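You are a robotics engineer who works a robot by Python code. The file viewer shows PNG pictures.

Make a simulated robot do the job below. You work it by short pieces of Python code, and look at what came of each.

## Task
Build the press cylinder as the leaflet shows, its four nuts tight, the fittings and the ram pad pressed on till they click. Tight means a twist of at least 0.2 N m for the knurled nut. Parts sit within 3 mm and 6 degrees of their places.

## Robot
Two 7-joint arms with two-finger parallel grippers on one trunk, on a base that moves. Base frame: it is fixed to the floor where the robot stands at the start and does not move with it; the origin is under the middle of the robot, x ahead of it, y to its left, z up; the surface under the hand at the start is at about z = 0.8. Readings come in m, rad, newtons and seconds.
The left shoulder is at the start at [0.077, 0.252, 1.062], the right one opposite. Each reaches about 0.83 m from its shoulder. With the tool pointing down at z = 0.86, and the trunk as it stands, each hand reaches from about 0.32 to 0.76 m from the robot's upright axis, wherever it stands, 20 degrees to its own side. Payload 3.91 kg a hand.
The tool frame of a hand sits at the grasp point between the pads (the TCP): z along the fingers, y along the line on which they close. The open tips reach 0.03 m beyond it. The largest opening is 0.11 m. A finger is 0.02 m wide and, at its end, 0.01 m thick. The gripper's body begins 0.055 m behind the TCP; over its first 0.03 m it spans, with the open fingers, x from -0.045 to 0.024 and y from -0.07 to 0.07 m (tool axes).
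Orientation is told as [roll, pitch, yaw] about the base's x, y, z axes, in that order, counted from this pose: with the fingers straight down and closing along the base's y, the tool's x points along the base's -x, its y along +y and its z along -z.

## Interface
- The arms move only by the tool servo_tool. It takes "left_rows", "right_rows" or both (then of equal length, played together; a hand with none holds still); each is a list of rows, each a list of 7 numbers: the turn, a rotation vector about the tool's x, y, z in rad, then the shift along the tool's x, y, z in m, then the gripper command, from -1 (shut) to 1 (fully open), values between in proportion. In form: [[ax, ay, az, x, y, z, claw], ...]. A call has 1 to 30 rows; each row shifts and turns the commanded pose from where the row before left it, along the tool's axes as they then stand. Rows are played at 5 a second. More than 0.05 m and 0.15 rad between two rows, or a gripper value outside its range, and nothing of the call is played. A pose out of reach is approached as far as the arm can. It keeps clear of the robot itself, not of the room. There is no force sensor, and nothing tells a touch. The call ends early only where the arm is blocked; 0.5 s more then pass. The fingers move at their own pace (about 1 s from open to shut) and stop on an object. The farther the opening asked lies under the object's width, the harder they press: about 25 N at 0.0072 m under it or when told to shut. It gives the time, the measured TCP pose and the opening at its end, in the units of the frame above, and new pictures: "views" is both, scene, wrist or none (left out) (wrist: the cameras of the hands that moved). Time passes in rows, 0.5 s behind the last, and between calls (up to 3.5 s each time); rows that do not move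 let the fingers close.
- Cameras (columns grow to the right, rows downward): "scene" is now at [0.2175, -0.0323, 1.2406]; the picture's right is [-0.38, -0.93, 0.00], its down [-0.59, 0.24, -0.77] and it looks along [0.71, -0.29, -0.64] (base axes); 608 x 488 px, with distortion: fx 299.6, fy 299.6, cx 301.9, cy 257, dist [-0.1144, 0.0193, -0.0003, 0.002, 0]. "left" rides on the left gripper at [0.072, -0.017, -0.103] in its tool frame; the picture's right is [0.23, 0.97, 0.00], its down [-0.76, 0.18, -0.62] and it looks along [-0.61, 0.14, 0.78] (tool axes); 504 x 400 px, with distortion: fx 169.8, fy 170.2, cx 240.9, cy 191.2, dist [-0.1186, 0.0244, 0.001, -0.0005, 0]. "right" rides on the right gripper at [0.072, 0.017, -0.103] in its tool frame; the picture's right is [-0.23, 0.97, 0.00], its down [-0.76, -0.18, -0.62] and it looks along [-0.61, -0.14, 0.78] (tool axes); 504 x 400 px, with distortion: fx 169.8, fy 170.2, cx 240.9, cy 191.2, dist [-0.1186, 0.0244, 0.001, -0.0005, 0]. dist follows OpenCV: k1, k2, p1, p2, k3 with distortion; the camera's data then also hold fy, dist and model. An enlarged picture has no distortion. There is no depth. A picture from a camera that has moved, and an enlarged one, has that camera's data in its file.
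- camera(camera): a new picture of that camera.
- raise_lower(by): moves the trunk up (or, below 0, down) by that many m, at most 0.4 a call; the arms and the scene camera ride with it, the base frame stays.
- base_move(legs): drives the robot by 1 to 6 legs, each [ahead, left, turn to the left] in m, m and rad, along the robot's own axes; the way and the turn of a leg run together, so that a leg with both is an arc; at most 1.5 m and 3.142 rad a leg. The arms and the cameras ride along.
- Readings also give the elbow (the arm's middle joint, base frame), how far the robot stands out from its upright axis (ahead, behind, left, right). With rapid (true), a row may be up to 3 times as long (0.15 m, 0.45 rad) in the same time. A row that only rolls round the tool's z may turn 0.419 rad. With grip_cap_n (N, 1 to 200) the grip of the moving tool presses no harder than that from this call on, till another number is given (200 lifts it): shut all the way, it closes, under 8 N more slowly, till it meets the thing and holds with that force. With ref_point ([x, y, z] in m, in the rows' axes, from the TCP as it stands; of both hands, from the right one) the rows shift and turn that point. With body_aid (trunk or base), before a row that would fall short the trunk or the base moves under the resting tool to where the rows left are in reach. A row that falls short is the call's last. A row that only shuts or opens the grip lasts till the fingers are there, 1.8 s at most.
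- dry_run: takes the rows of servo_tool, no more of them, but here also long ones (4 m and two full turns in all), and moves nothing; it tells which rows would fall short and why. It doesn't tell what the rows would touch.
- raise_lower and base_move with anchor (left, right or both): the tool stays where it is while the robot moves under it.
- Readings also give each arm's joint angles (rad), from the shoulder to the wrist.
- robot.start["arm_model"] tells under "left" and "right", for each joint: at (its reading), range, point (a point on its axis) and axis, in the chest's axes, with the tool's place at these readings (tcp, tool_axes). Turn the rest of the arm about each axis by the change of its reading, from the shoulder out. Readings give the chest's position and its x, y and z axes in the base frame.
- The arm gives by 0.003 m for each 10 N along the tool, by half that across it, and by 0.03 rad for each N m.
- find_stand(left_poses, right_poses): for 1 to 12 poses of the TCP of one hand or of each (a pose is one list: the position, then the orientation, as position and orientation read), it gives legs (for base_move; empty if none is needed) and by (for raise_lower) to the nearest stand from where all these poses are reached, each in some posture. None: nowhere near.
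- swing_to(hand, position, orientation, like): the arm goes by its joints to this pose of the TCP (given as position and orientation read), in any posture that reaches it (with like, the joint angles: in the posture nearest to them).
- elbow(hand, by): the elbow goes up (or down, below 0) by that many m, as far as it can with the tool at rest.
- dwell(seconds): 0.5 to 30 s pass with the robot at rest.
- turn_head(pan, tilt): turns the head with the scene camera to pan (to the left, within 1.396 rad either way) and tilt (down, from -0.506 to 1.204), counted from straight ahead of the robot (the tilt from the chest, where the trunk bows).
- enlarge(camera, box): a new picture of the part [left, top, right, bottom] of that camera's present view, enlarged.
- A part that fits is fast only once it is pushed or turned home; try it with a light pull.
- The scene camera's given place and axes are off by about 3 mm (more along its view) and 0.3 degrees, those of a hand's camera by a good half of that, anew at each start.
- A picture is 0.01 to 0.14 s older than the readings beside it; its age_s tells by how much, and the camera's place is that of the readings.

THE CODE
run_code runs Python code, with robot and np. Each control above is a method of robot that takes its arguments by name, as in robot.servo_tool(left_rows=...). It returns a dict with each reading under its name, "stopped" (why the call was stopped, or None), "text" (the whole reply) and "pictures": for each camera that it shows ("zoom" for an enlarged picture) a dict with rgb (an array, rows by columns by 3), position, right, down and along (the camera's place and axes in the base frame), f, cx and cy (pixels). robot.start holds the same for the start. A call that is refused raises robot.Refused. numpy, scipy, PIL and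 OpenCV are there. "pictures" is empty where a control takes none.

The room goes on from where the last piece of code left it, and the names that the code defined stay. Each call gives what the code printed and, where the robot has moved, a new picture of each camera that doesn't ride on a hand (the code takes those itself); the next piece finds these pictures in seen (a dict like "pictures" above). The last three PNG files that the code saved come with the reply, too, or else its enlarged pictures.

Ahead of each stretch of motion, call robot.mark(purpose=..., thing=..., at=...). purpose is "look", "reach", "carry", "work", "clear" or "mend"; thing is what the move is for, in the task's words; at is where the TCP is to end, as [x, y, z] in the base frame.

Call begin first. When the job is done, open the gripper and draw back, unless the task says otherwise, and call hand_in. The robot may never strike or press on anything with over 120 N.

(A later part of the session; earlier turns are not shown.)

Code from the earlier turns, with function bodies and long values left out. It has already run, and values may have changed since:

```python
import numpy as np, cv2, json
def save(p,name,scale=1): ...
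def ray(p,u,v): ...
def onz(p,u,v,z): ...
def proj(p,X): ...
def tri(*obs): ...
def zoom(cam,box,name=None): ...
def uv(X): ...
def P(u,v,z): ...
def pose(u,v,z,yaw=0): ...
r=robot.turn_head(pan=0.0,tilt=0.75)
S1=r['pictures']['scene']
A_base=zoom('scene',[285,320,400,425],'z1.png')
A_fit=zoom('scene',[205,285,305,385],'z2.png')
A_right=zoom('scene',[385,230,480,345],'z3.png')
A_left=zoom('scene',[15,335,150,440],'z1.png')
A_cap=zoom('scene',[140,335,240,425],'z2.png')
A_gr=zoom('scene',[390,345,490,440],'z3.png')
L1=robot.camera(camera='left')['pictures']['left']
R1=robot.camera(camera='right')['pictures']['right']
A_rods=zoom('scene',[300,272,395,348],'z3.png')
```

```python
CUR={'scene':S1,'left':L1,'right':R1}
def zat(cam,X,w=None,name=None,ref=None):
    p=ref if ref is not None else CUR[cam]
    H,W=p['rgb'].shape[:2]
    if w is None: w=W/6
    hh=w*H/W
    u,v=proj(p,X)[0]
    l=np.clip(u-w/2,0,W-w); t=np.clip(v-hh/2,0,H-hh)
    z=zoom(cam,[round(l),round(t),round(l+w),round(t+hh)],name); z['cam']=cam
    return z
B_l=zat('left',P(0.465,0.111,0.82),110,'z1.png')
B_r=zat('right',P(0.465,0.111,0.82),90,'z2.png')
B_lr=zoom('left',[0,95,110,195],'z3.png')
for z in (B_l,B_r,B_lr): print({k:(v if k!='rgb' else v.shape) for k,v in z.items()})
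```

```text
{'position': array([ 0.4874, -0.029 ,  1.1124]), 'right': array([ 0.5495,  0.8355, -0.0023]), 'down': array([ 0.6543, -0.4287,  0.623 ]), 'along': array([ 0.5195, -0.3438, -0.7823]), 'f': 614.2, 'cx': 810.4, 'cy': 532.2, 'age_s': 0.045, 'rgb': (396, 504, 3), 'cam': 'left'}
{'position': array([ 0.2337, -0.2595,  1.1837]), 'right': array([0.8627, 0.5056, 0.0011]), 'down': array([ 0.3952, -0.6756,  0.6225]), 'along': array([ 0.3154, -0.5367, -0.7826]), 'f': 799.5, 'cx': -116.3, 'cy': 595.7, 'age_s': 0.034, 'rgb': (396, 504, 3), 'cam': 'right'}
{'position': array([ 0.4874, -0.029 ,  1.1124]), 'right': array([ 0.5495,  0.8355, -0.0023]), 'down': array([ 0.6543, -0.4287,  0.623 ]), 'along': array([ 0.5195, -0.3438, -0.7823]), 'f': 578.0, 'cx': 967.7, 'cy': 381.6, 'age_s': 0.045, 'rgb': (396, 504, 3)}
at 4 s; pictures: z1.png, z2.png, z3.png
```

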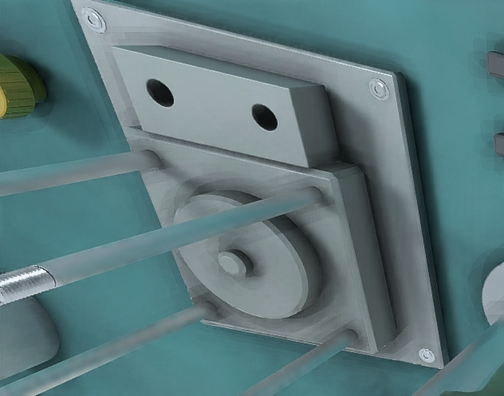

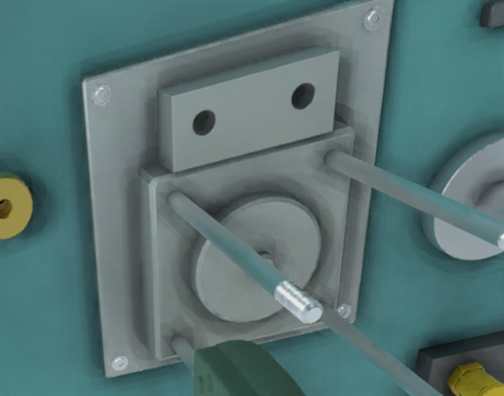

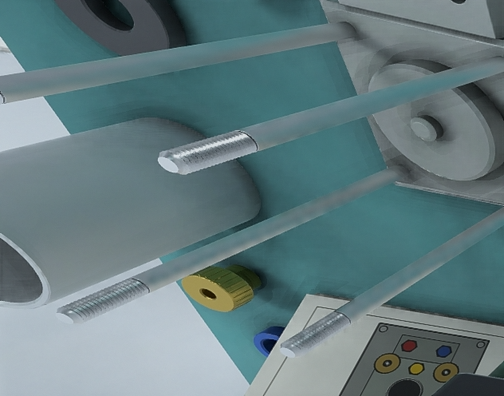

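```python
lib=r'''
import numpy as np, cv2
from PIL import Image
from scipy.spatial.transform import Rotation as Rot
from scipy.optimize import least_squares
from scipy.ndimage import map_coordinates, gaussian_filter
h=np.radians(-45.8)
RT=Rot.from_euler('z',h).as_matrix()   # table->world
CAL=globals().get('CAL',{c:np.zeros(6) for c in ('scene','left','right')})
def w2t(X): return np.asarray(X,float)@RT
def t2w(X): return np.asarray(X,float)@RT.T
def cpose(p,cal=None):
    cal=(cal or CAL)[p['cam']]
    if '_R' not in p:
        R=RT.T@np.c_[p['right'],p['down'],p['along']]
        a,_,b=np.linalg.svd(R); p['_R']=a@b; p['_o']=w2t(p['position'])
    R=p['_R']; return p['_o']+R@cal[:3], R@Rot.from_rotvec(cal[3:]).as_matrix()
def und(p,px):
    px=np.atleast_2d(np.asarray(px,float)); f=p['f']; fy=p.get('fy',f)
    if p.get('dist') is not None:
        K=np.array([[f,0,p['cx']],[0,fy,p['cy']],[0,0,1]])
        return cv2.undistortPointsIter(px[:,None,:],K,np.array(p['dist'],float),None,None,(3,100,1e-9))[:,0]
    return np.c_[(px[:,0]-p['cx'])/f,(px[:,1]-p['cy'])/fy]
def rays(p,px,cal=None):
    o,R=cpose(p,cal); xy=und(p,px); d=np.c_[xy,np.ones(len(xy))]@R.T
    return o,d/np.linalg.norm(d,axis=1)[:,None]
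def atz(p,px,z,cal=None):
    o,d=rays(p,px,cal); X=o+d*((z-o[2])/d[:,2])[:,None]
    return X[0] if np.ndim(px)==1 else X
def pj(p,X,cal=None):
    o,R=cpose(p,cal); Y=(np.atleast_2d(X)-o)@R
    x=Y[:,0]/Y[:,2];y=Y[:,1]/Y[:,2]
    if p.get('dist') is not None:
        k1,k2,p1,p2,k3=p['dist']; r2=x*x+y*y; s=1+k1*r2+k2*r2*r2+k3*r2**3
        x,y=x*s+2*p1*x*y+p2*(r2+2*x*x), y*s+p1*(r2+2*y*y)+2*p2*x*y
    q=np.c_[x*p['f']+p['cx'],y*p.get('fy',p['f'])+p['cy']]
    return q[0] if np.ndim(X)==1 else q
def tr(*obs,cal=None):
    A=np.zeros((3,3));b=np.zeros(3);rs=[]
    for p,u,v in obs:
        o,d=rays(p,[u,v],cal);d=d[0];M=np.eye(3)-np.outer(d,d);A+=M;b+=M@o;rs.append((o,M))
    X=np.linalg.solve(A,b)
    return X,np.round([1e3*float(np.linalg.norm(M@(X-o))) for o,M in rs],2)
def save(p,name,scale=1):
    im=Image.fromarray(p['rgb'] if isinstance(p,dict) else p)
    if scale!=1: im=im.resize((int(im.width*scale),int(im.height*scale)),Image.LANCZOS)
    im.save(name)
def cam(c):
    p=robot.camera(camera=c)['pictures'][c]; p['cam']=c; return p
def zoom(c,box,name=None):
    p=robot.enlarge(camera=c,box=[int(b) for b in box])['pictures']['zoom']; p['cam']=c
    if name: save(p,name)
    return p
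def zat(c,X,w=None,name=None,ref=None):
    p=ref if ref is not None else cam(c)
    H,W=p['rgb'].shape[:2]
    if w is None: w=W/6
    hh=w*H/W
    u,v=pj(p,np.asarray(X,float))
    l=np.clip(u-w/2,0,W-w); t=np.clip(v-hh/2,0,H-hh)
    return zoom(c,[round(l),round(t),round(l+w),round(t+hh)],name)
def circ(c,r,n=72,a0=0,a1=2*np.pi,R=None):
    a=np.linspace(a0,a1,n,endpoint=False); Q=np.c_[r*np.cos(a),r*np.sin(a),0*a]
    if R is not None: Q=Q@R.T
    return np.asarray(c,float)+Q
def draw(p,items,name=None,scale=1.5,crop=None):
    im=p['rgb']; off=np.zeros(2)
    if crop is not None: im=im[crop[1]:crop[3],crop[0]:crop[2]]; off=np.array(crop[:2],float)
    im=cv2.resize(im,None,fx=scale,fy=scale,interpolation=cv2.INTER_CUBIC)
    cols=[(255,0,0),(0,255,0),(255,0,255),(0,128,255),(255,160,0),(0,255,255)]
    for i,X in enumerate(items):
        X=np.atleast_2d(X); q=pj(p,X) if X.shape[1]==3 else X
        for a in (q-off+.5)*scale-.5:
            if np.all(np.abs(a)<5000): cv2.circle(im,(int(round(a[0]*16)),int(round(a[1]*16))),14 if len(X)>4 else 36,cols[i%6],-1,cv2.LINE_AA,4)
    if name: Image.fromarray(im).save(name)
    return im
def tile(ims,name,nc=2):
    ims=[i['rgb'] if isinstance(i,dict) else i for i in ims]
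    H=max(i.shape[0] for i in ims);W=max(i.shape[1] for i in ims); nr=-(-len(ims)//nc)
    T=np.zeros((H*nr,W*nc,3),np.uint8)
    for k,i in enumerate(ims): T[k//nc*H:k//nc*H+i.shape[0],k%nc*W:k%nc*W+i.shape[1]]=i
    Image.fromarray(T).save(name)
def edges(p,c,r,win=5,n=72,a0=0,a1=2*np.pi,pol=0,thr=1.5,R=None,sig=0.8):
    if '_g' not in p: p['_g']=gaussian_filter(p['rgb'].astype(float),(sig,sig,0))
    g=p['_g']; q=pj(p,circ(c,r,n,a0,a1,R)); e=1e-3
    t=pj(p,circ(c,r,n,a0+e,a1+e,R))-q; nr=np.c_[t[:,1],-t[:,0]]; nr/=np.linalg.norm(nr,axis=1)[:,None]
    nr*=np.sign(((q-pj(p,np.asarray(c,float)))*nr).sum(1))[:,None]
    s=np.arange(-win-1,win+1.01,0.25); out=[]
    for a,b in zip(q,nr):
        S=a+s[:,None]*b
        if S.min()<1 or S[:,0].max()>g.shape[1]-2 or S[:,1].max()>g.shape[0]-2: continue
        v=np.stack([map_coordinates(g[...,k],[S[:,1],S[:,0]],order=1) for k in range(3)],1)
        d=(v[4:]-v[:-4]); m=np.linalg.norm(d,axis=1)/np.sqrt(3) if pol==0 else pol*d.mean(1)
        ss=s[2:-2]; k=np.argmax(m*np.exp(-0.5*(ss/(1.5*win))**2))
        if m[k]<thr or k<2 or k>len(m)-3: continue
        w=np.clip(m[k-2:k+3]-m[k-2:k+3].min(),0,None)+1e-9
        out.append(a+b*(w@ss[k-2:k+3])/w.sum())
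    return np.array(out).reshape(-1,2)
def cres(p,px,c,r,cal=None):
    # signed pixel distance of px to the projected level circle
    X=atz(p,px,c[2],cal); d=X-np.asarray(c); d/=np.linalg.norm(d,axis=1)[:,None]
    Y=np.asarray(c)+d*r; t=np.c_[-d[:,1],d[:,0],d[:,2]]
    q=pj(p,Y,cal); tt=pj(p,Y+1e-5*t,cal)-q; n=np.c_[tt[:,1],-tt[:,0]]; n/=np.linalg.norm(n,axis=1)[:,None]
    return ((px-q)*n).sum(1)
def fitc(ps,c,r,fix='',wins=(8,4,2.5),pol=0,thr=1.5,arcs=None,n=72):
    x=np.r_[c,r].astype(float); free=[i for i,k in enumerate('xyzr') if k not in fix]
    for w in wins:
        E=[edges(p,x[:3],x[3],w,n,*(arcs[i] if arcs and arcs[i] else (0,2*np.pi)),pol=pol,thr=thr) for i,p in enumerate(ps)]
        def f(y):
            z=x.copy(); z[free]=y
            return np.concatenate([cres(p,e,z[:3],z[3]) for p,e in zip(ps,E) if len(e)])
        s=least_squares(f,x[free],loss='cauchy',f_scale=max(0.5,w/6),x_scale=1e-3); x[free]=s.x
    return x,E,float(np.median(np.abs(s.fun)))
'''
open('lib.py','w').write(lib); exec(lib)
np.set_printoptions(precision=4,suppress=True,linewidth=160)
for p in (S1,A_base,A_fit,A_right,A_left,A_cap,A_gr,A_rods): p['cam']='scene'
for p in (L1,B_l,B_lr): p['cam']='left'
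for p in (R1,B_r): p['cam']='right'
obs={'portL':[(A_base,239.5,338.5),(B_l,264.5,117),(B_r,302.5,96)],
'portR':[(A_base,357.5,337),(B_l,160,93),(B_r,204,122.5)],
'scFL':[(A_base,131,417),(B_l,380,88),(B_r,373,17)],
'scFR':[(A_base,463,414),(B_l,93,20),(B_r,101,94)],
'scBL':[(A_base,126,90),(B_l,426,355),(B_r,344,311)],
'scBR':[(A_base,400,88),(B_r,120,363)],
'peg':[(A_base,284.5,147),(B_l,230,263),(B_lr,422,128)],
'rFR':[(A_rods,504,320),(B_r,314,314)],
'rFL':[(A_rods,152,323),(B_lr,168,165)],
'rBL':[(A_rods,132,63),(B_lr,288,353)],
'rBR':[(A_rods,441,61),(B_lr,65,319)],
}
for k,o in obs.items(): print(k,*tr(*o))
```

```text
portL [0.4247 0.1305 0.8296] [4.08 2.85 1.37]
portR [0.4249 0.0944 0.8294] [4.08 2.93 1.32]
scFL [0.4093 0.1637 0.8079] [3.56 2.76 0.93]
scFR [0.41   0.0609 0.8075] [4.03 3.26 1.02]
scBL [0.523  0.1642 0.8098] [3.8  2.28 1.56]
scBR [0.5242 0.0616 0.8056] [2.81 2.81]
peg [0.4789 0.1123 0.8468] [3.93 2.05 1.88]
rFR [0.4489 0.0825 0.9635] [2.33 2.33]
rFL [0.4489 0.1429 0.9637] [2.48 2.48]
rBL [0.5087 0.1433 0.964 ] [2.06 2.06]
rBR [0.5101 0.082  0.9627] [2.24 2.24]
at 4 s; pictures: none, as the robot has not moved
```

```python
for k,o in obs.items():
    hs=[x for x in o if x[0]['cam']!='scene']
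    if len(hs)==2: print(k,*tr(*hs))
C_l=zat('left',[0.457,0.336,0.81],84,ref=L1)
C_r=zat('right',[0.457,0.336,0.81],84,ref=R1)
D_l=zat('left',[0.44,0.52,0.80],110,ref=L1)
G_r=zat('right',[0.44,-0.025,0.80],84,ref=R1)
F_l=zat('left',[0.57,0.32,0.81],100,ref=L1)
F_r=zat('right',[0.55,0.27,0.83],100,ref=R1)
tile([C_l,C_r],'z1.png'); tile([D_l,G_r],'z2.png'); tile([F_l,F_r],'z3.png')
```

```text
portL [0.4264 0.1305 0.8314] [0.7 0.7]
portR [0.4266 0.0946 0.8312] [0.81 0.81]
scFL [0.4108 0.1634 0.8096] [0.85 0.85]
scFR [0.4117 0.0612 0.8094] [1.16 1.16]
scBL [0.5243 0.164  0.8114] [0.31 0.31]
peg [0.3606 0.3292 1.1124] [0. 0.]
at 4 s; pictures: z1.png, z2.png, z3.png
```

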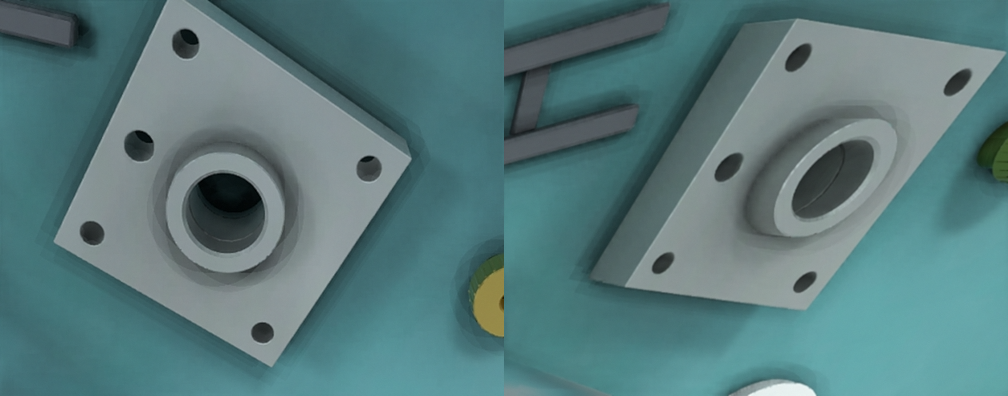

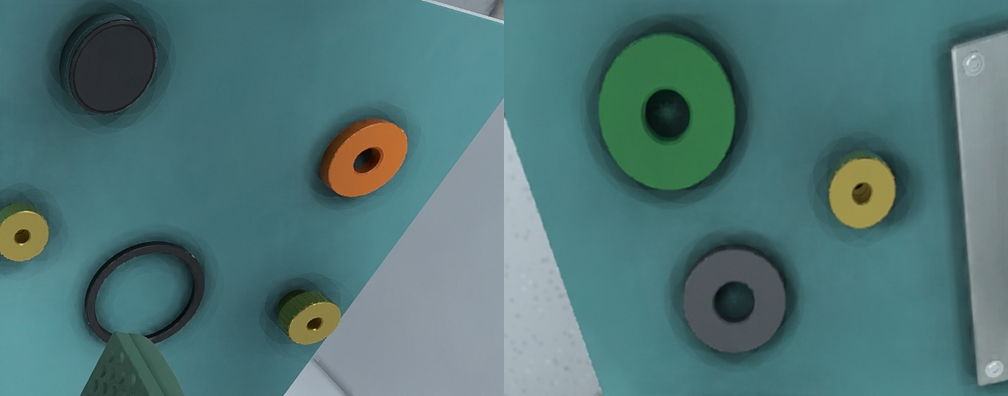

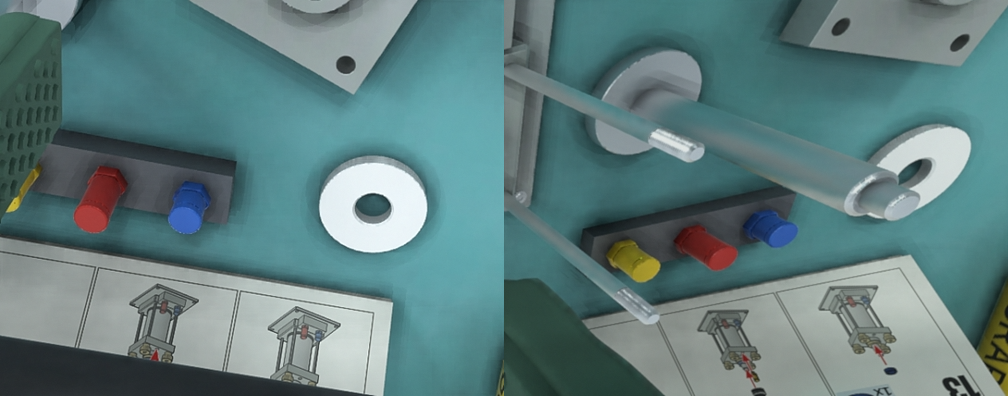

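```python
lib2=r'''
def cen(p,u,v,z,r,wins=(4,2.5,2),pol=0,thr=1.5,arc=None,fix='z'):
    c=atz(p,[u,v],z); x,E,m=fitc([p],c,r,fix=fix,wins=wins,pol=pol,thr=thr,arcs=[arc],n=48)
    q=pj(p,x[:3]); return (p,float(q[0]),float(q[1])),x,m
PRI={'scene':np.r_[.003,.003,.004,[np.radians(.3)]*3],'left':np.r_[.0016,.0016,.002,[np.radians(.17)]*3],'right':np.r_[.0016,.0016,.002,[np.radians(.17)]*3]}
def BA(OBS,extra=None,show=True,sa=0.0006):
    ks=[k for k in OBS if len(OBS[k])>1]; cs=['scene','left','right']
    X0=np.array([tr(*OBS[k])[0] for k in ks])
    def un(x): return {c:x[6*i:6*i+6] for i,c in enumerate(cs)},dict(zip(ks,x[18:].reshape(-1,3)))
    def f(x):
        cal,Xs=un(x); r=[cal[c]/PRI[c] for c in cs]
        for k in ks:
            for p,u,v in OBS[k]:
                r.append((pj(p,Xs[k],cal)-[u,v])/np.hypot(0.6,p['f']*sa))
        if extra: r.append(np.asarray(extra(cal,Xs)))
        return np.concatenate(r)
    s=least_squares(f,np.r_[np.concatenate([CAL[c] for c in cs]),X0.ravel()],loss='soft_l1',f_scale=2,x_scale=1e-3)
    cal,Xs=un(s.x)
    sd=np.sqrt(np.diag(np.linalg.inv(s.jac.T@s.jac)))
    if show:
        for i,c in enumerate(cs): print(c,np.round(cal[c]*1e3,2),'sd',np.round(sd[6*i:6*i+6]*1e3,1))
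        for k in ks: print(k,Xs[k],tr(*OBS[k],cal=cal)[1])
    return cal,Xs
'''
open('lib.py','a').write(lib2); exec(lib2)
OBS={k:list(v) for k,v in obs.items()}
OBS['rFL'].append((F_r,697-504,153)); OBS['rBL'].append((F_r,651-504,318))
def addc(k,z,r,lst,**kw):
    OBS[k]=[]
    for p,u,v in lst:
        o,x,m=cen(p,u,v,z,r,**kw); OBS[k].append(o); print(k,p['cam'],np.round(o[1:],1),'r',round(x[3]*1e3,2),round(m,2))
addc('portL',0.83,0.0045,obs['portL'],pol=1); addc('portR',0.83,0.0045,obs['portR'],pol=1)
addc('cA',0.82,0.0036,[(A_cap,334,361),(C_l,186,43),(C_r,798-504,57)],pol=1)
addc('cB',0.82,0.0036,[(A_cap,453,161),(C_l,92,233),(C_r,663-504,262)],pol=1)
addc('cC',0.82,0.0036,[(A_cap,284,99),(C_l,262,332),(C_r,805-504,281)],pol=1)
addc('cD',0.82,0.0036,[(A_cap,152,285),(C_l,369,168),(C_r,958-504,82)],pol=1)
addc('cP',0.82,0.0043,[(A_cap,394,255),(C_l,139,145),(C_r,728-504,167)],pol=1)
addc('nut1',0.82,0.0033,[(A_left,170,120),(D_l,314,323)],pol=1)
addc('nut2',0.82,0.0033,[(A_left,529,143),(D_l,22,236)],pol=1)
addc('nut3',0.82,0.0033,[(A_gr,139,192),(G_r,862-504,193)],pol=1)
OBS['ptop']=[(A_fit,315,69),(F_r,903-504,205)]
OBS['blueF']=[(A_fit,170,116),(F_l,185,219),(F_r,783-504,235)]
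OBS['redF']=[(A_fit,268,98),(F_l,91,219),(F_r,724-504,258)]
OBS['yelF']=[(A_fit,371,104),(F_r,647-504,269)]
cal,Xs=BA(OBS)
```

```text
portL scene [239.1 338.5] r 4.24 0.11
portL left [264.1 117. ] r 4.24 0.13
portL right [302.6  95.8] r 4.21 0.11
portR scene [357.  337.2] r 4.28 0.12
portR left [159.7  92.6] r 4.27 0.13
portR right [203.6 122.4] r 4.23 0.11
cA scene [333.9 361. ] r 3.64 0.12
cA left [185.2  43.6] r 3.66 0.12
cA right [293.7  57.4] r 3.63 0.12
cB scene [453.3 160.9] r 3.65 0.12
cB left [ 91.7 232.7] r 3.69 0.09
cB right [158.6 262.7] r 3.63 0.12
cC scene [284.3  99.1] r 3.63 0.13
cC left [262.1 332.3] r 3.67 0.12
cC right [300.3 281.8] r 3.62 0.12
cD scene [151.9 285.3] r 3.64 0.11
cD left [368.6 168.3] r 3.68 0.13
cD right [453.1  82.1] r 3.62 0.11
cP scene [393.7 254.6] r 4.29 0.12
cP left [138.7 145.6] r 4.32 0.12
cP right [224.3 167. ] r 4.27 0.14
nut1 scene [169.5 119.7] r 3.25 0.14
nut1 left [314.  323.2] r 3.39 0.27
nut2 scene [529.8 143.2] r 3.35 0.19
nut2 left [ 21.8 235.9] r 3.44 0.16
nut3 scene [138.9 191.5] r 3.82 0.11
nut3 right [357.6 193.2] r 3.71 0.32
scene [ 1.8  -2.29  5.15  2.27 -0.46 -0.91] sd [1.3 1.2 1.7 2.4 2.3 2.1]
left [ 0.9  -0.15 -1.93  0.23 -0.07  1.77] sd [1.6 1.2 1.6 2.2 2.3 2.1]
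right [-0.16 -0.38  1.05 -0.56 -1.3  -1.45] sd [1.5 1.2 1.5 2.2 2.3 2. ]
portL [0.4258 0.1294 0.8303] [0.03 0.02 0.04]
portR [0.4259 0.0934 0.8302] [0.01 0.02 0.03]
scFL [0.4105 0.1625 0.8082] [0.68 0.36 0.36]
scFR [0.4111 0.0602 0.8086] [0.18 0.15 0.3 ]
scBL [0.5242 0.163  0.8097] [0.22 0.1  0.13]
scBR [0.525  0.0606 0.8089] [0.33 0.33]
peg [0.4794 0.1116 0.8476] [0.15 0.07 0.18]
rFR [0.4501 0.0815 0.9653] [0.12 0.12]
rFL [0.45   0.1416 0.9649] [0.01 0.07 0.06]
rBL [0.5104 0.1414 0.9644] [0.19 0.17 0.21]
rBR [0.5105 0.0815 0.9646] [0.12 0.12]
cA [0.4125 0.31   0.8265] [0.11 0.08 0.05]
cB [0.4689 0.2896 0.8264] [0.1  0.04 0.08]
cC [0.4894 0.346  0.8263] [0.1  0.05 0.08]
cD [0.433  0.3665 0.8264] [0.08 0.05 0.04]
cP [0.441  0.3007 0.8265] [0.09 0.06 0.03]
nut1 [0.4752 0.5796 0.8224] [0.05 0.05]
nut2 [0.4633 0.4215 0.8232] [0.06 0.06]
nut3 [0.4399 0.0148 0.8218] [0.03 0.03]
ptop [0.4888 0.2193 0.9577] [0.1 0.1]
blueF [0.5692 0.2927 0.8327] [0.31 0.3  0.14]
redF [0.5692 0.2569 0.8432] [0.52 0.26 0.32]
yelF [0.5684 0.2204 0.8402] [0.06 0.06]
at 4 s; pictures: none, as the robot has not moved
```

```python
CAL.update(cal)
lib3=r'''
R0m=np.diag([-1.,1,-1])
def ori2R(o): return RT.T@Rot.from_euler('xyz',o).as_matrix()@R0m
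def R2ori(R): return Rot.from_matrix(RT@R@R0m).as_euler('xyz')
def Rd(yaw=0,pitch=0,roll=0): return Rot.from_euler('xyz',np.radians([roll,pitch,yaw])).as_matrix()@R0m
def rpy(R): return np.degrees(Rot.from_matrix(R@R0m).as_euler('xyz')).round(2)
def tcp(hand,r=None):
    r=r or LAST
    return w2t(r[hand+'_position']),ori2R(r[hand+'_orientation'])
'''
open('lib.py','a').write(lib3); exec(lib3)
rr=robot.camera(camera='left'); print(rr['text'][:600]); 
LAST=r
for hd in ('left','right'):
    p,R=tcp(hd); print(hd,p,rpy(R))
def fingerpts(hd,w=None):
    p,R=tcp(hd); w=w or LAST[hd+'_grip_width']; out=[]
    for s in (-1,1):
        pts=[[x,s*(w/2),z] for x in (-.01,.01) for z in np.linspace(-.03,.03,13)]+[[x,s*(w/2+dy),.03] for x in np.linspace(-.01,.01,9) for dy in (0,.01)]
        out.append(p+np.array(pts)@R.T)
    return out
ims=[]
for hd,ref in (('left',L1),('right',R1)):
    p,R=tcp(hd)
    for s in (-1,1):
        z=zat(hd,p+R@[0,s*.055,.012],84,ref=ref); ims.append(draw(z,fingerpts(hd),scale=1))
tile(ims,'z1.png')
ims=[]
for hd in ('left','right'):
    p,R=tcp(hd)
    for s in (-1,1):
        z=zat('scene',p+R@[0,s*.055,.005],110,ref=S1); ims.append(draw(z,fingerpts(hd),scale=1))
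tile(ims,'z2.png')
```

```text
taken
left [0.4318 0.3465 1.0091] [-0.11  0.06 -0.72]
right [ 0.4203 -0.0301  1.08  ] [ 0.06 -0.11 -0.61]
at 4 s; pictures: z1.png, z2.png
```

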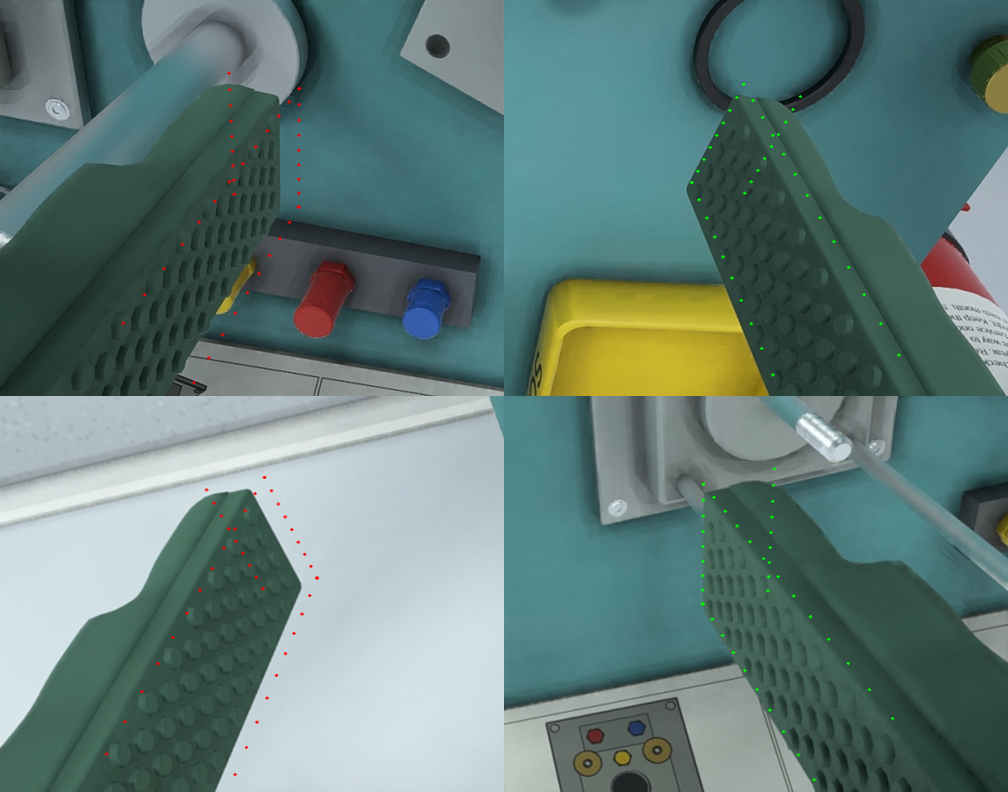

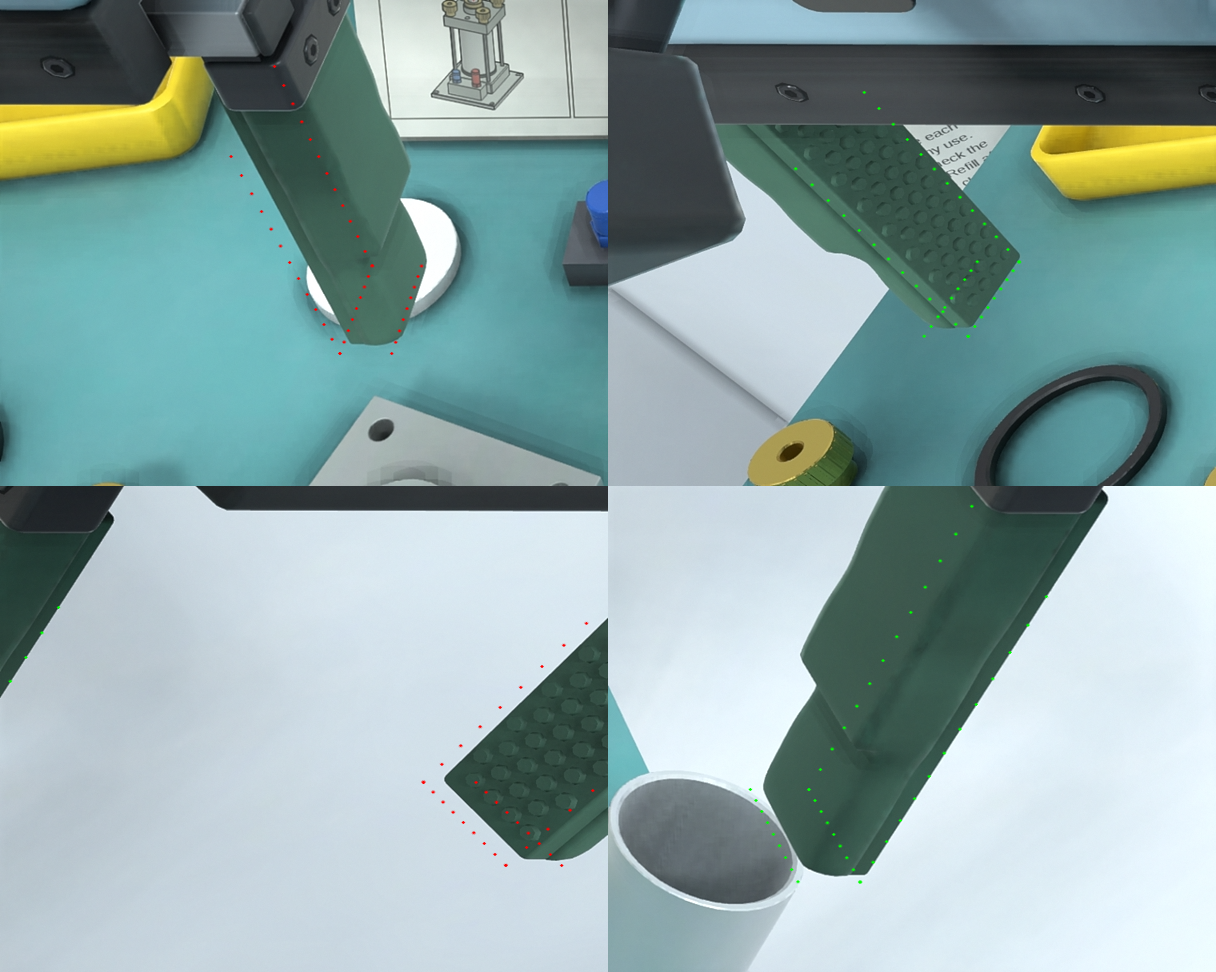

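```python
lib4=r'''
def ledges(p,a,b,win=5,n=12,thr=2,sig=0.8):
    if '_g' not in p: p['_g']=gaussian_filter(p['rgb'].astype(float),(sig,sig,0))
    g=p['_g']; a=np.asarray(a,float); b=np.asarray(b,float)
    if len(a)==3: a=pj(p,a); b=pj(p,b)
    t=(b-a)/np.linalg.norm(b-a); nr=np.array([t[1],-t[0]]); s=np.arange(-win-1,win+1.01,0.25); out=[]
    for l in np.linspace(0,1,n):
        c=a+(b-a)*l; S=c+s[:,None]*nr
        if S.min()<1 or S[:,0].max()>g.shape[1]-2 or S[:,1].max()>g.shape[0]-2: continue
        v=np.stack([map_coordinates(g[...,k],[S[:,1],S[:,0]],order=1) for k in range(3)],1)
        m=np.linalg.norm(v[4:]-v[:-4],axis=1)/np.sqrt(3); ss=s[2:-2]; k=np.argmax(m*np.exp(-0.5*(ss/(1.5*win))**2))
        if m[k]<thr or k<2 or k>len(m)-3: continue
        w=np.clip(m[k-2:k+3]-m[k-2:k+3].min(),0,None)+1e-9
        out.append(c+nr*(w@ss[k-2:k+3])/w.sum())
    return np.array(out).reshape(-1,2)
def lres(p,px,A,B,cal=None):
    a=pj(p,A,cal);b=pj(p,B,cal);t=(b-a)/np.linalg.norm(b-a); return (px-a)@np.array([t[1],-t[0]])
def fline(E):
    # robust line through E, given back as its two end points
    vx,vy,x0,y0=cv2.fitLine(E.astype(np.float32),cv2.DIST_HUBER,0.4,0.01,0.01).ravel()
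    t=np.array([vx,vy],float);c=np.array([x0,y0],float); s=(E-c)@t
    return np.array([c+t*s.min(),c+t*s.max()])
'''
open('lib.py','a').write(lib4); exec(lib4)
FZ={}
# same boxes as before: recompute with the present calibration
for hd,ref in (('left',L1),('right',R1)):
    p,R=tcp(hd)
    for s in (-1,1):
        FZ[hd,hd,s]=zat(hd,p+R@[0,s*.055,.012],84,ref=ref); FZ['scene',hd,s]=zat('scene',p+R@[0,s*.055,.005],110,ref=S1)
FL=[] # picture, hand, side, kind, px
def addl(c,hd,s,kind,a,b,off=(0,0)):
    p=FZ[c,hd,s]; E=ledges(p,np.subtract(a,off),np.subtract(b,off),4); FL.append((p,hd,s,kind,fline(E),E))
addl('left','left',-1,'tip',(279,110),(279,205)); addl('left','left',-1,'x-',(273,225),(190,345))
addl('left','left',1,'tip',(732,104),(692,178),(504,0)); addl('left','left',1,'x-',(692,202),(766,385),(504,0))
addl('right','right',-1,'tip',(255,497),(297,578),(0,396)); addl('right','right',-1,'x-',(296,598),(217,780),(0,396))
addl('right','right',1,'tip',(702,505),(702,598),(504,396)); addl('right','right',1,'x-',(708,618),(810,778),(504,396))
addl('scene','left',1,'tip',(1015,264),(976,320),(608,0)); addl('scene','left',1,'x-',(1012,246),(915,133),(608,0))
addl('scene','right',-1,'tip',(452,786),(517,852),(0,486)); addl('scene','right',-1,'x-',(452,770),(600,626),(0,486))
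addl('scene','right',1,'x+',(876,862),(1090,526),(608,486)); addl('scene','left',-1,'x+',(345,335),(235,122))
tile([draw(FZ[k],[f[5] for f in FL if f[0] is FZ[k]],scale=1) for k in FZ],'z1.png',4)
TC0={hd:(tcp(hd),LAST[hd+'_grip_width']) for hd in ('left','right')}
def fres(cal,g):
    a,b,c=g; out=[]
    for p,hd,s,kind,px,_ in FL:
        (o,R),w=TC0[hd]; y=s*(w/2+b)
        A,B={'tip':([-a,y,c],[a,y,c]),'x-':([-a,y,c],[-a,y,0]),'x+':([a,y,c],[a,y,0])}[kind]
        d=np.linalg.norm(cpose(p,cal)[0]-o)
        out.append(lres(p,px,o+R@A,o+R@B,cal)*d/p['f'])
    return np.concatenate(out)
def extra(cal,Xs):
    g=Xs['_g']-G0; g=g+[.0098,0.0003,.0298]
    return np.r_[fres(cal,g)/0.0002,(g-[.0098,0.0003,.0298])/[.0004,.0007,.0005]]
def BA(OBS,extra=None,show=True,sa=0.0006,aux={}):
    ks=[k for k in OBS if len(OBS[k])>1]; cs=['scene','left','right']
    X0=np.array([tr(*OBS[k])[0] for k in ks]+list(aux.values())); ka=ks+list(aux)
    def un(x): return {c:x[6*i:6*i+6] for i,c in enumerate(cs)},dict(zip(ka,x[18:].reshape(-1,3)))
    def f(x):
        cal,Xs=un(x); r=[cal[c]/PRI[c] for c in cs]
        for k in ks:
            for p,u,v in OBS[k]:
                r.append((pj(p,Xs[k],cal)-[u,v])/np.hypot(0.6,p['f']*sa))
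        if extra: r.append(np.asarray(extra(cal,Xs)))
        return np.concatenate(r)
    s=least_squares(f,np.r_[np.concatenate([CAL[c] for c in cs]),X0.ravel()],loss='soft_l1',f_scale=2,x_scale=1e-3)
    cal,Xs=un(s.x)
    sd=np.sqrt(np.diag(np.linalg.inv(s.jac.T@s.jac)))
    if show:
        for i,c in enumerate(cs): print(c,np.round(cal[c]*1e3,2),'sd',np.round(sd[6*i:6*i+6]*1e3,1))
        for k in ks: print(k,Xs[k],tr(*OBS[k],cal=cal)[1])
    return cal,Xs
def extra(cal,Xs):
    g=Xs['_g']
    return np.r_[fres(cal,g)/0.0002,(g-[.0098,0.0003,.0298])/[.0004,.0007,.0005]]
cal,Xs=BA(OBS,extra,aux={'_g':[.0098,0.0003,.0298]})
print(Xs['_g'],np.round(fres(cal,Xs['_g'])*1e3,2))
```

```text
scene [ 0.96 -1.06  5.38  2.77 -2.8  -2.45] sd [0.3 0.6 0.4 1.6 0.7 0.4]
left [ 2.76 -1.25 -1.69 -0.68  1.16  0.04] sd [0.2 0.4 0.6 1.7 1.2 0.9]
right [ 0.74 -1.67  1.83 -1.23  0.72 -2.42] sd [0.2 0.4 0.6 1.6 1.1 0.7]
portL [0.4255 0.1309 0.829 ] [0.   0.05 0.05]
portR [0.4257 0.0948 0.8289] [0.03 0.05 0.03]
scFL [0.4102 0.164  0.8068] [0.71 0.41 0.33]
scFR [0.4109 0.0616 0.8073] [0.23 0.12 0.29]
scBL [0.524  0.1647 0.8084] [0.21 0.12 0.11]
scBR [0.525  0.0623 0.8076] [0.28 0.28]
peg [0.4792 0.1132 0.8464] [0.15 0.07 0.18]
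rFR [0.4499 0.0829 0.964 ] [0.05 0.05]
rFL [0.4497 0.143  0.9638] [0.06 0.05 0.03]
rBL [0.5101 0.143  0.9633] [0.24 0.26 0.31]
rBR [0.5102 0.0832 0.9636] [0.15 0.15]
cA [0.4119 0.3118 0.825 ] [0.07 0.04 0.05]
cB [0.4685 0.2914 0.8249] [0.11 0.03 0.11]
cC [0.4889 0.348  0.8248] [0.13 0.04 0.11]
cD [0.4323 0.3684 0.8249] [0.05 0.02 0.06]
cP [0.4405 0.3025 0.825 ] [0.07 0.03 0.05]
nut1 [0.4748 0.5834 0.8195] [0.05 0.05]
nut2 [0.4627 0.4238 0.8212] [0.07 0.07]
nut3 [0.4399 0.0163 0.8207] [0.07 0.07]
ptop [0.4883 0.221  0.9565] [0.13 0.13]
blueF [0.5689 0.2948 0.8313] [0.28 0.24 0.14]
redF [0.5689 0.2589 0.8419] [0.53 0.27 0.3 ]
yelF [0.5682 0.2223 0.8388] [0.06 0.06]
[0.0097 0.0007 0.0296] [-0.03 -0.03 -0.07  0.1   0.01  0.1  -0.01 -0.08  0.11  0.1   0.15  0.   -0.03  0.03  0.1  -0.01 -0.02 -0.07 -0.01  0.03 -0.09  0.03 -0.12  0.03 -0.13  0.09
 -0.06  0.03]
at 4 s; pictures: none, as the robot has not moved
```

```python
CAL.update(cal)
M={}
ims=[]
def part(nm,ps,c,r,show=True,**kw):
    x,E,m=fitc(ps,c,r,**kw); M[nm]=x; print(nm,np.round(x*1e3,2),round(m,2),[len(e) for e in E])
    if show:
        for p,e in zip(ps,E):
            q=pj(p,circ(x[:3],x[3])); c0=q.mean(0); s=max(np.ptp(q,axis=0).max()*0.75,30)
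            H,W=p['rgb'].shape[:2]; cr=[int(max(0,c0[0]-s)),int(max(0,c0[1]-s)),int(min(W,c0[0]+s)),int(min(H,c0[1]+s))]
            ims.append(draw(p,[circ(x[:3],x[3],36)],scale=300/(2*s+1),crop=cr))
    return x
c=tr((A_left,103,318),(D_l,368,160))[0]; print(c)
part('orange_in',[A_left,D_l],c,.006); part('orange',[A_left,D_l],M['orange_in'][:3],.0165,fix='z')
c=tr((A_left,393,112),(D_l,145,296))[0]; print(c)
part('ring',[A_left,D_l],c,.029,wins=(4,3,2))
c=tr((A_left,415,337),(D_l,113,67))[0]; print(c)
part('pad',[A_left,D_l],c,.016,wins=(4,3,2))
c=tr((A_gr,381,342),(G_r,667-504,114))[0]; print(c)
part('green_in',[A_gr,G_r],c,.0085); part('green',[A_gr,G_r],M['green_in'][:3],.0235,fix='z')
c=tr((A_gr,268,114),(G_r,734-504,302))[0]; print(c)
part('grey_in',[A_gr,G_r],c,.0085); part('grey',[A_gr,G_r],M['grey_in'][:3],.021,fix='z')
c=tr((F_l,373,207),(F_r,917-504,173))[0]; print(c)
part('white_in',[F_l,F_r],c,.0085); part('white',[F_l,F_r],M['white_in'][:3],.022,fix='z')
part('nut3',[A_gr,G_r],Xs['nut3'],.012,fix='z',wins=(4,3,2))
part('boss',[A_base,B_l,B_r],[0.48,0.113,0.841],.0235,wins=(5,3,2),thr=1)
tile(ims,'z1.png',6)
```

```text
[0.4013 0.5663 0.8066]
orange_in [401.32 565.86 806.78   5.42] 0.15 [72, 72]
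orange [401.4  566.26 806.78  16.02] 0.14 [72, 72]
[0.4864 0.5031 0.8024]
ring [482.8  496.62 811.75  28.91] 0.2 [68, 53]
[0.39   0.4347 0.8198]
pad [390.29 434.44 819.69  16.65] 0.38 [71, 72]
[ 0.4    -0.0468  0.8101]
green_in [400.56 -47.22 808.21   8.31] 0.12 [72, 72]
green [400.76 -47.53 808.21  24.48] 0.37 [71, 72]
[ 0.4716 -0.0392  0.8068]
grey_in [471.99 -39.27 805.97   8.36] 0.12 [72, 72]
grey [472.16 -39.48 805.97  20.95] 0.26 [72, 72]
[0.5615 0.3743 0.8079]
white_in [563.   374.47 806.01   8.34] 0.14 [72, 55]
white [563.42 374.73 806.01  24.61] 0.32 [72, 69]
nut3 [439.81  16.39 820.66  11.9 ] 0.23 [72, 72]
boss [479.79 113.09 839.53  24.61] 0.14 [70, 67, 69]
at 4 s; pictures: z1.png
```

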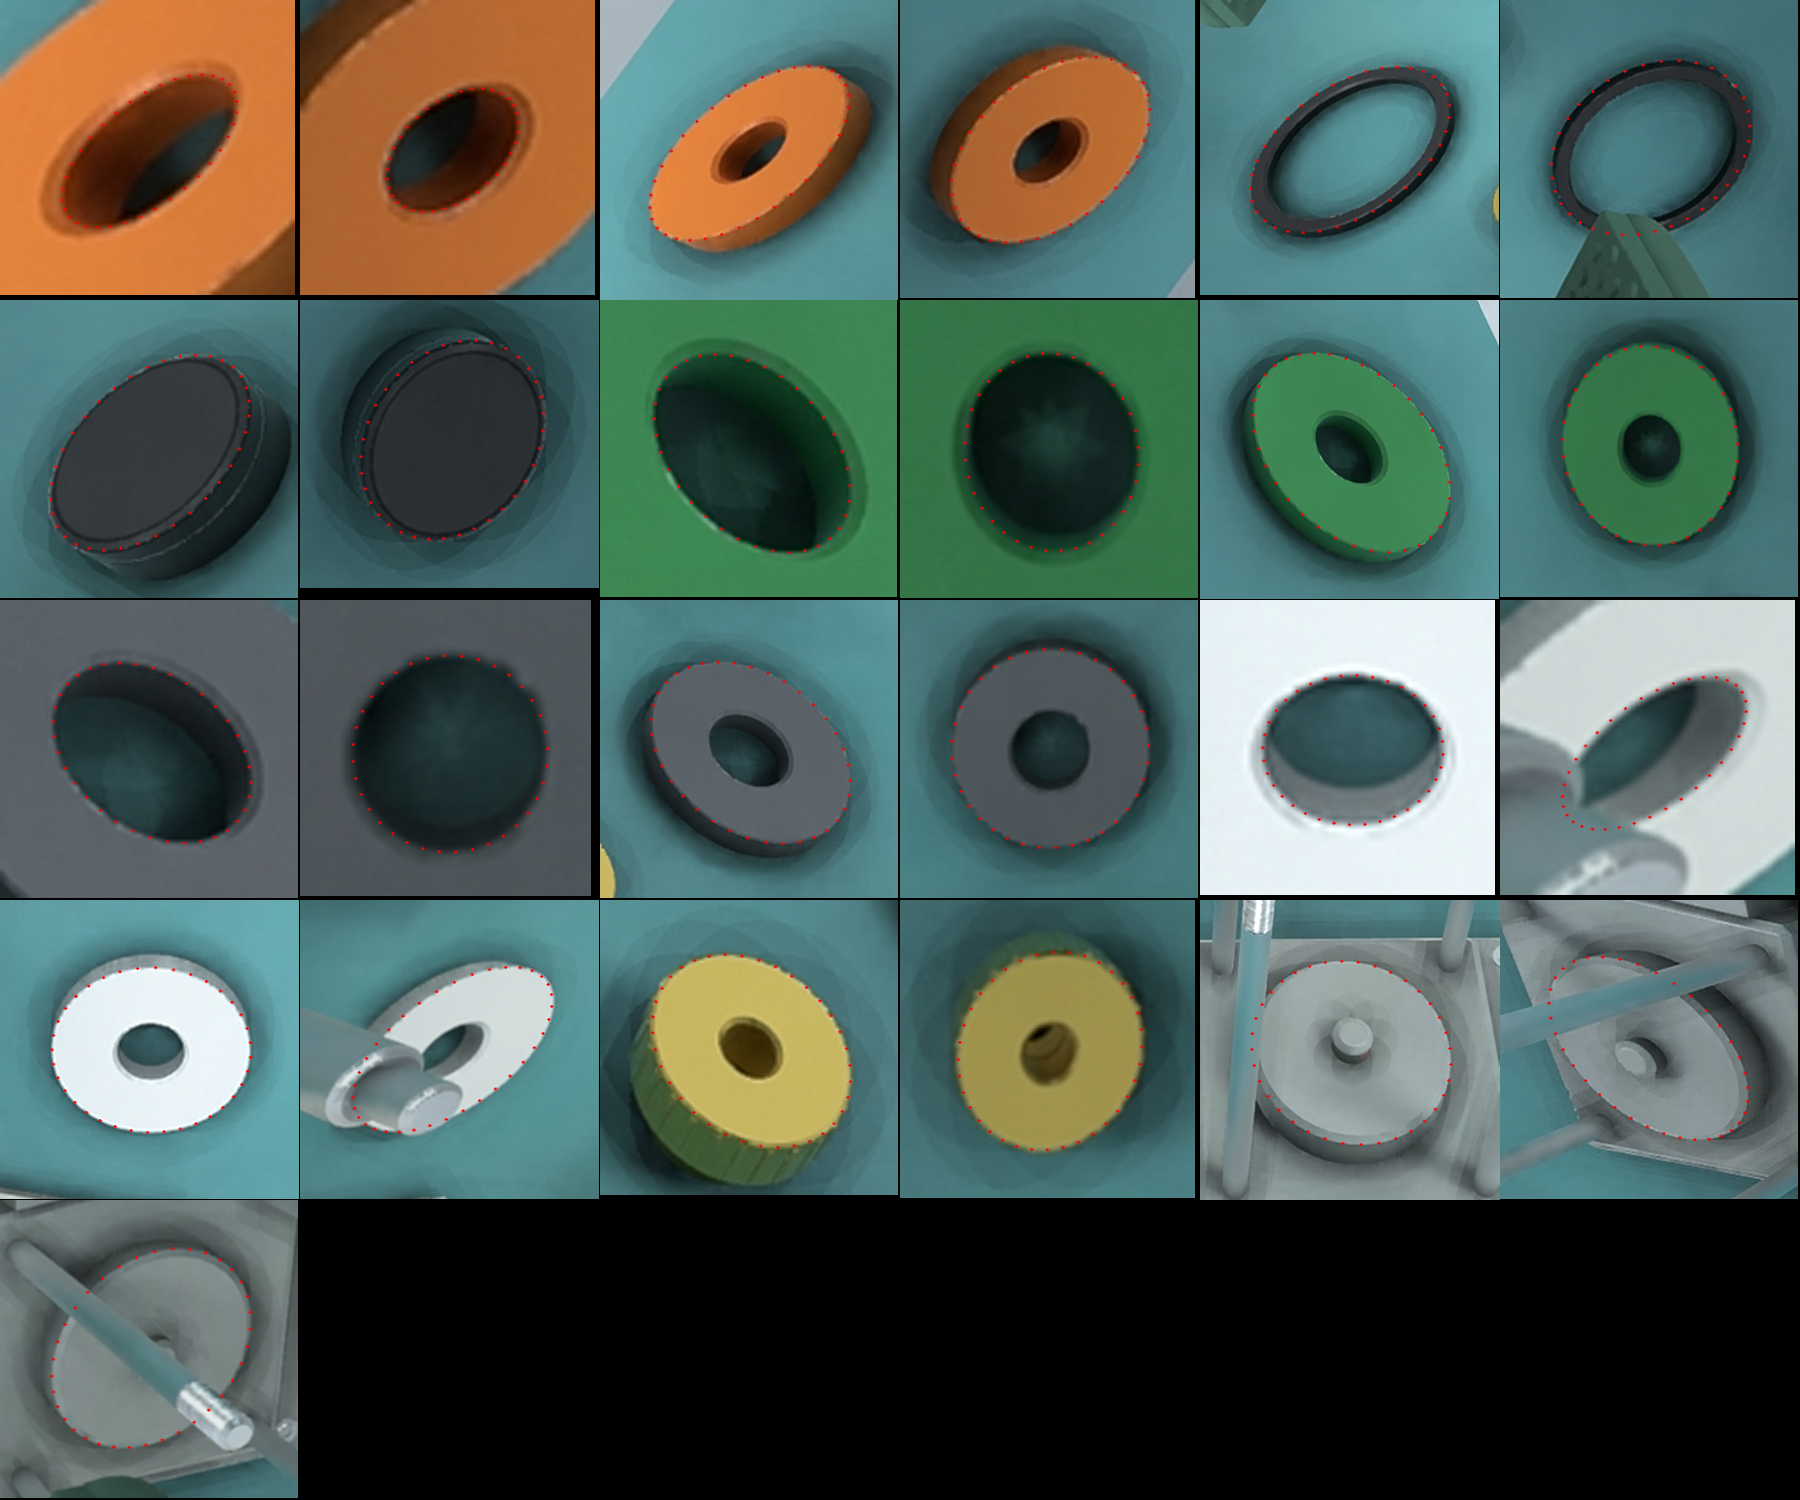

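```python
lib5=r'''
from scipy.spatial import ConvexHull
def hullpts(p,X,step=6):
    q=pj(p,X); H=q[ConvexHull(q).vertices]; H=np.r_[H,H[:1]]
    d=np.r_[0,np.cumsum(np.linalg.norm(np.diff(H,axis=0),axis=1))]
    s=np.linspace(0,d[-1],int(np.clip(d[-1]/step,30,140)),endpoint=False)
    f=lambda s:np.c_[np.interp(s%d[-1],d,H[:,0]),np.interp(s%d[-1],d,H[:,1])]
    a=f(s);t=f(s+1.5)-f(s-1.5);n=np.c_[t[:,1],-t[:,0]];n/=np.linalg.norm(n,axis=1)[:,None]
    n*=np.sign(((a-q.mean(0))*n).sum(1))[:,None]
    return a,n
def search(p,A,N,win,thr=1.5,pol=0):
    if '_g' not in p: p['_g']=gaussian_filter(p['rgb'].astype(float),(.8,.8,0))
    g=p['_g']; s=np.arange(-win-1,win+1.01,0.25); E=[];NN=[]
    for a,b in zip(A,N):
        S=a+s[:,None]*b
        if S.min()<1 or S[:,0].max()>g.shape[1]-2 or S[:,1].max()>g.shape[0]-2: continue
        v=np.stack([map_coordinates(g[...,k],[S[:,1],S[:,0]],order=1) for k in range(3)],1)
        d=v[4:]-v[:-4]; m=np.linalg.norm(d,axis=1)/np.sqrt(3) if pol==0 else pol*d.mean(1)
        ss=s[2:-2]; k=np.argmax(m*np.exp(-0.5*(ss/(1.5*win))**2))
        if m[k]<thr or k<2 or k>len(m)-3: continue
        w=np.clip(m[k-2:k+3]-m[k-2:k+3].min(),0,None)+1e-9
        E.append(a+b*(w@ss[k-2:k+3])/w.sum());NN.append(b)
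    return np.array(E).reshape(-1,2),np.array(NN).reshape(-1,2)
def fith(ps,model,x0,sd,wins=(7,4,2.5),thr=1.5,keep=None):
    # model(x,p) -> list of 3D point sets, each a convex body whose outline is sought; sd: prior widths (0 fixes)
    x0=np.array(x0,float); sd=np.array(sd,float); fr=sd>0; x=x0.copy()
    for w in wins:
        D=[]
        for p in ps:
            for j,X in enumerate(model(x,p)):
                a,n=hullpts(p,X)
                if keep: k=keep(p,j,a,n,x); a,n=a[k],n[k]
                e,n=search(p,a,n,w,thr); D.append((p,j,e,n))
        def f(y):
            z=x.copy(); z[fr]=y; r=[]; Ms={id(p):model(z,p) for p in ps}
            for p,j,e,n in D:
                if len(e): r.append((e*n).sum(1)-(pj(p,Ms[id(p)][j])@n.T).max(0))
            return np.concatenate(r+[0.3*(y-x0[fr])/sd[fr]])
        s=least_squares(f,x[fr],loss='cauchy',f_scale=max(0.5,w/6),x_scale=sd[fr]); x[fr]=s.x
    return x,D,float(np.median(np.abs(s.fun)))
def cyl(x,y,z0,z1,r,n=120): return np.r_[circ([x,y,z0],r,n),circ([x,y,z1],r,n)]
def showfit(p,sets,size=380,pad=0.7,hull=True):
    Q=[hullpts(p,X,8)[0] if (hull and len(X)>8) else pj(p,X) for X in sets]; q=np.concatenate(Q)
    c0=(q.max(0)+q.min(0))/2; s=max(np.ptp(q,axis=0).max()*pad,30); H,W=p['rgb'].shape[:2]
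    cr=[int(np.clip(c0[0]-s,0,W-9)),int(np.clip(c0[1]-s,0,H-9)),int(np.clip(c0[0]+s,9,W)),int(np.clip(c0[1]+s,9,H))]
    return draw(p,Q,scale=size/(max(cr[2]-cr[0],cr[3]-cr[1])+1),crop=cr)
'''
open('lib.py','a').write(lib5); exec(lib5)
ims=[]
def pc(nm,ps,x0,sd=(.003,.003,.003,.003,.002),**kw):
    x,D,m=fith(ps,lambda x,p:[cyl(*x)],x0,sd,**kw); M[nm]=x; print(nm,np.round(x*1e3,2),round(m,2))
    for p in ps: ims.append(showfit(p,[cyl(*x)],300))
pc('orangeC',[A_left,D_l],[.4014,.566,.799,.8075,.016])
pc('ringC',[A_left,D_l],[.4865,.502,.799,.803,.0295])
pc('padC',[A_left,D_l],[.3903,.4345,.799,.8195,.0165])
pc('greenC',[A_gr,G_r],[.4006,-.0473,.8,.809,.0245])
pc('greyC',[A_gr,G_r],[.472,-.0393,.8,.807,.021])
pc('whiteC',[F_l,F_r],[.563,.3745,.8,.807,.0245])
pc('nut3C',[A_gr,G_r],[.4399,.0163,.81,.8207,.012])
pc('pistonC',[A_fit,F_r],[.4883,.221,.8,.812,.0245],wins=(10,5,3))
pc('rodC',[A_fit,F_r],[.4883,.221,.82,.944,.008],sd=(.003,.003,0,.004,.002))
tile(ims,'z1.png',6)
E_r=zat('right',[0.58,-0.06,0.85],84,ref=R1); E_r2=zat('right',[0.70,-0.06,0.81],60,ref=R1); 
tile([E_r,E_r2],'z2.png')
```

```text
orangeC [401.35 566.08 799.69 807.07  15.97] 0.12
ringC [487.14 502.85 799.8  803.58  29.56] 0.14
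padC [390.41 434.98 800.33 818.61  16.72] 0.26
greenC [400.59 -47.31 800.7  808.93  24.42] 0.16
greyC [471.89 -39.19 798.94 806.79  20.87] 0.22
whiteC [563.04 374.53 800.4  806.77  24.45] 0.11
nut3C [439.8   16.47 809.21 820.59  11.94] 0.16
pistonC [488.52 221.35 800.44 810.37  24.43] 0.14
rodC [488.71 221.4  820.   943.29   8.05] 0.21
at 4 s; pictures: z1.png, z2.png
```

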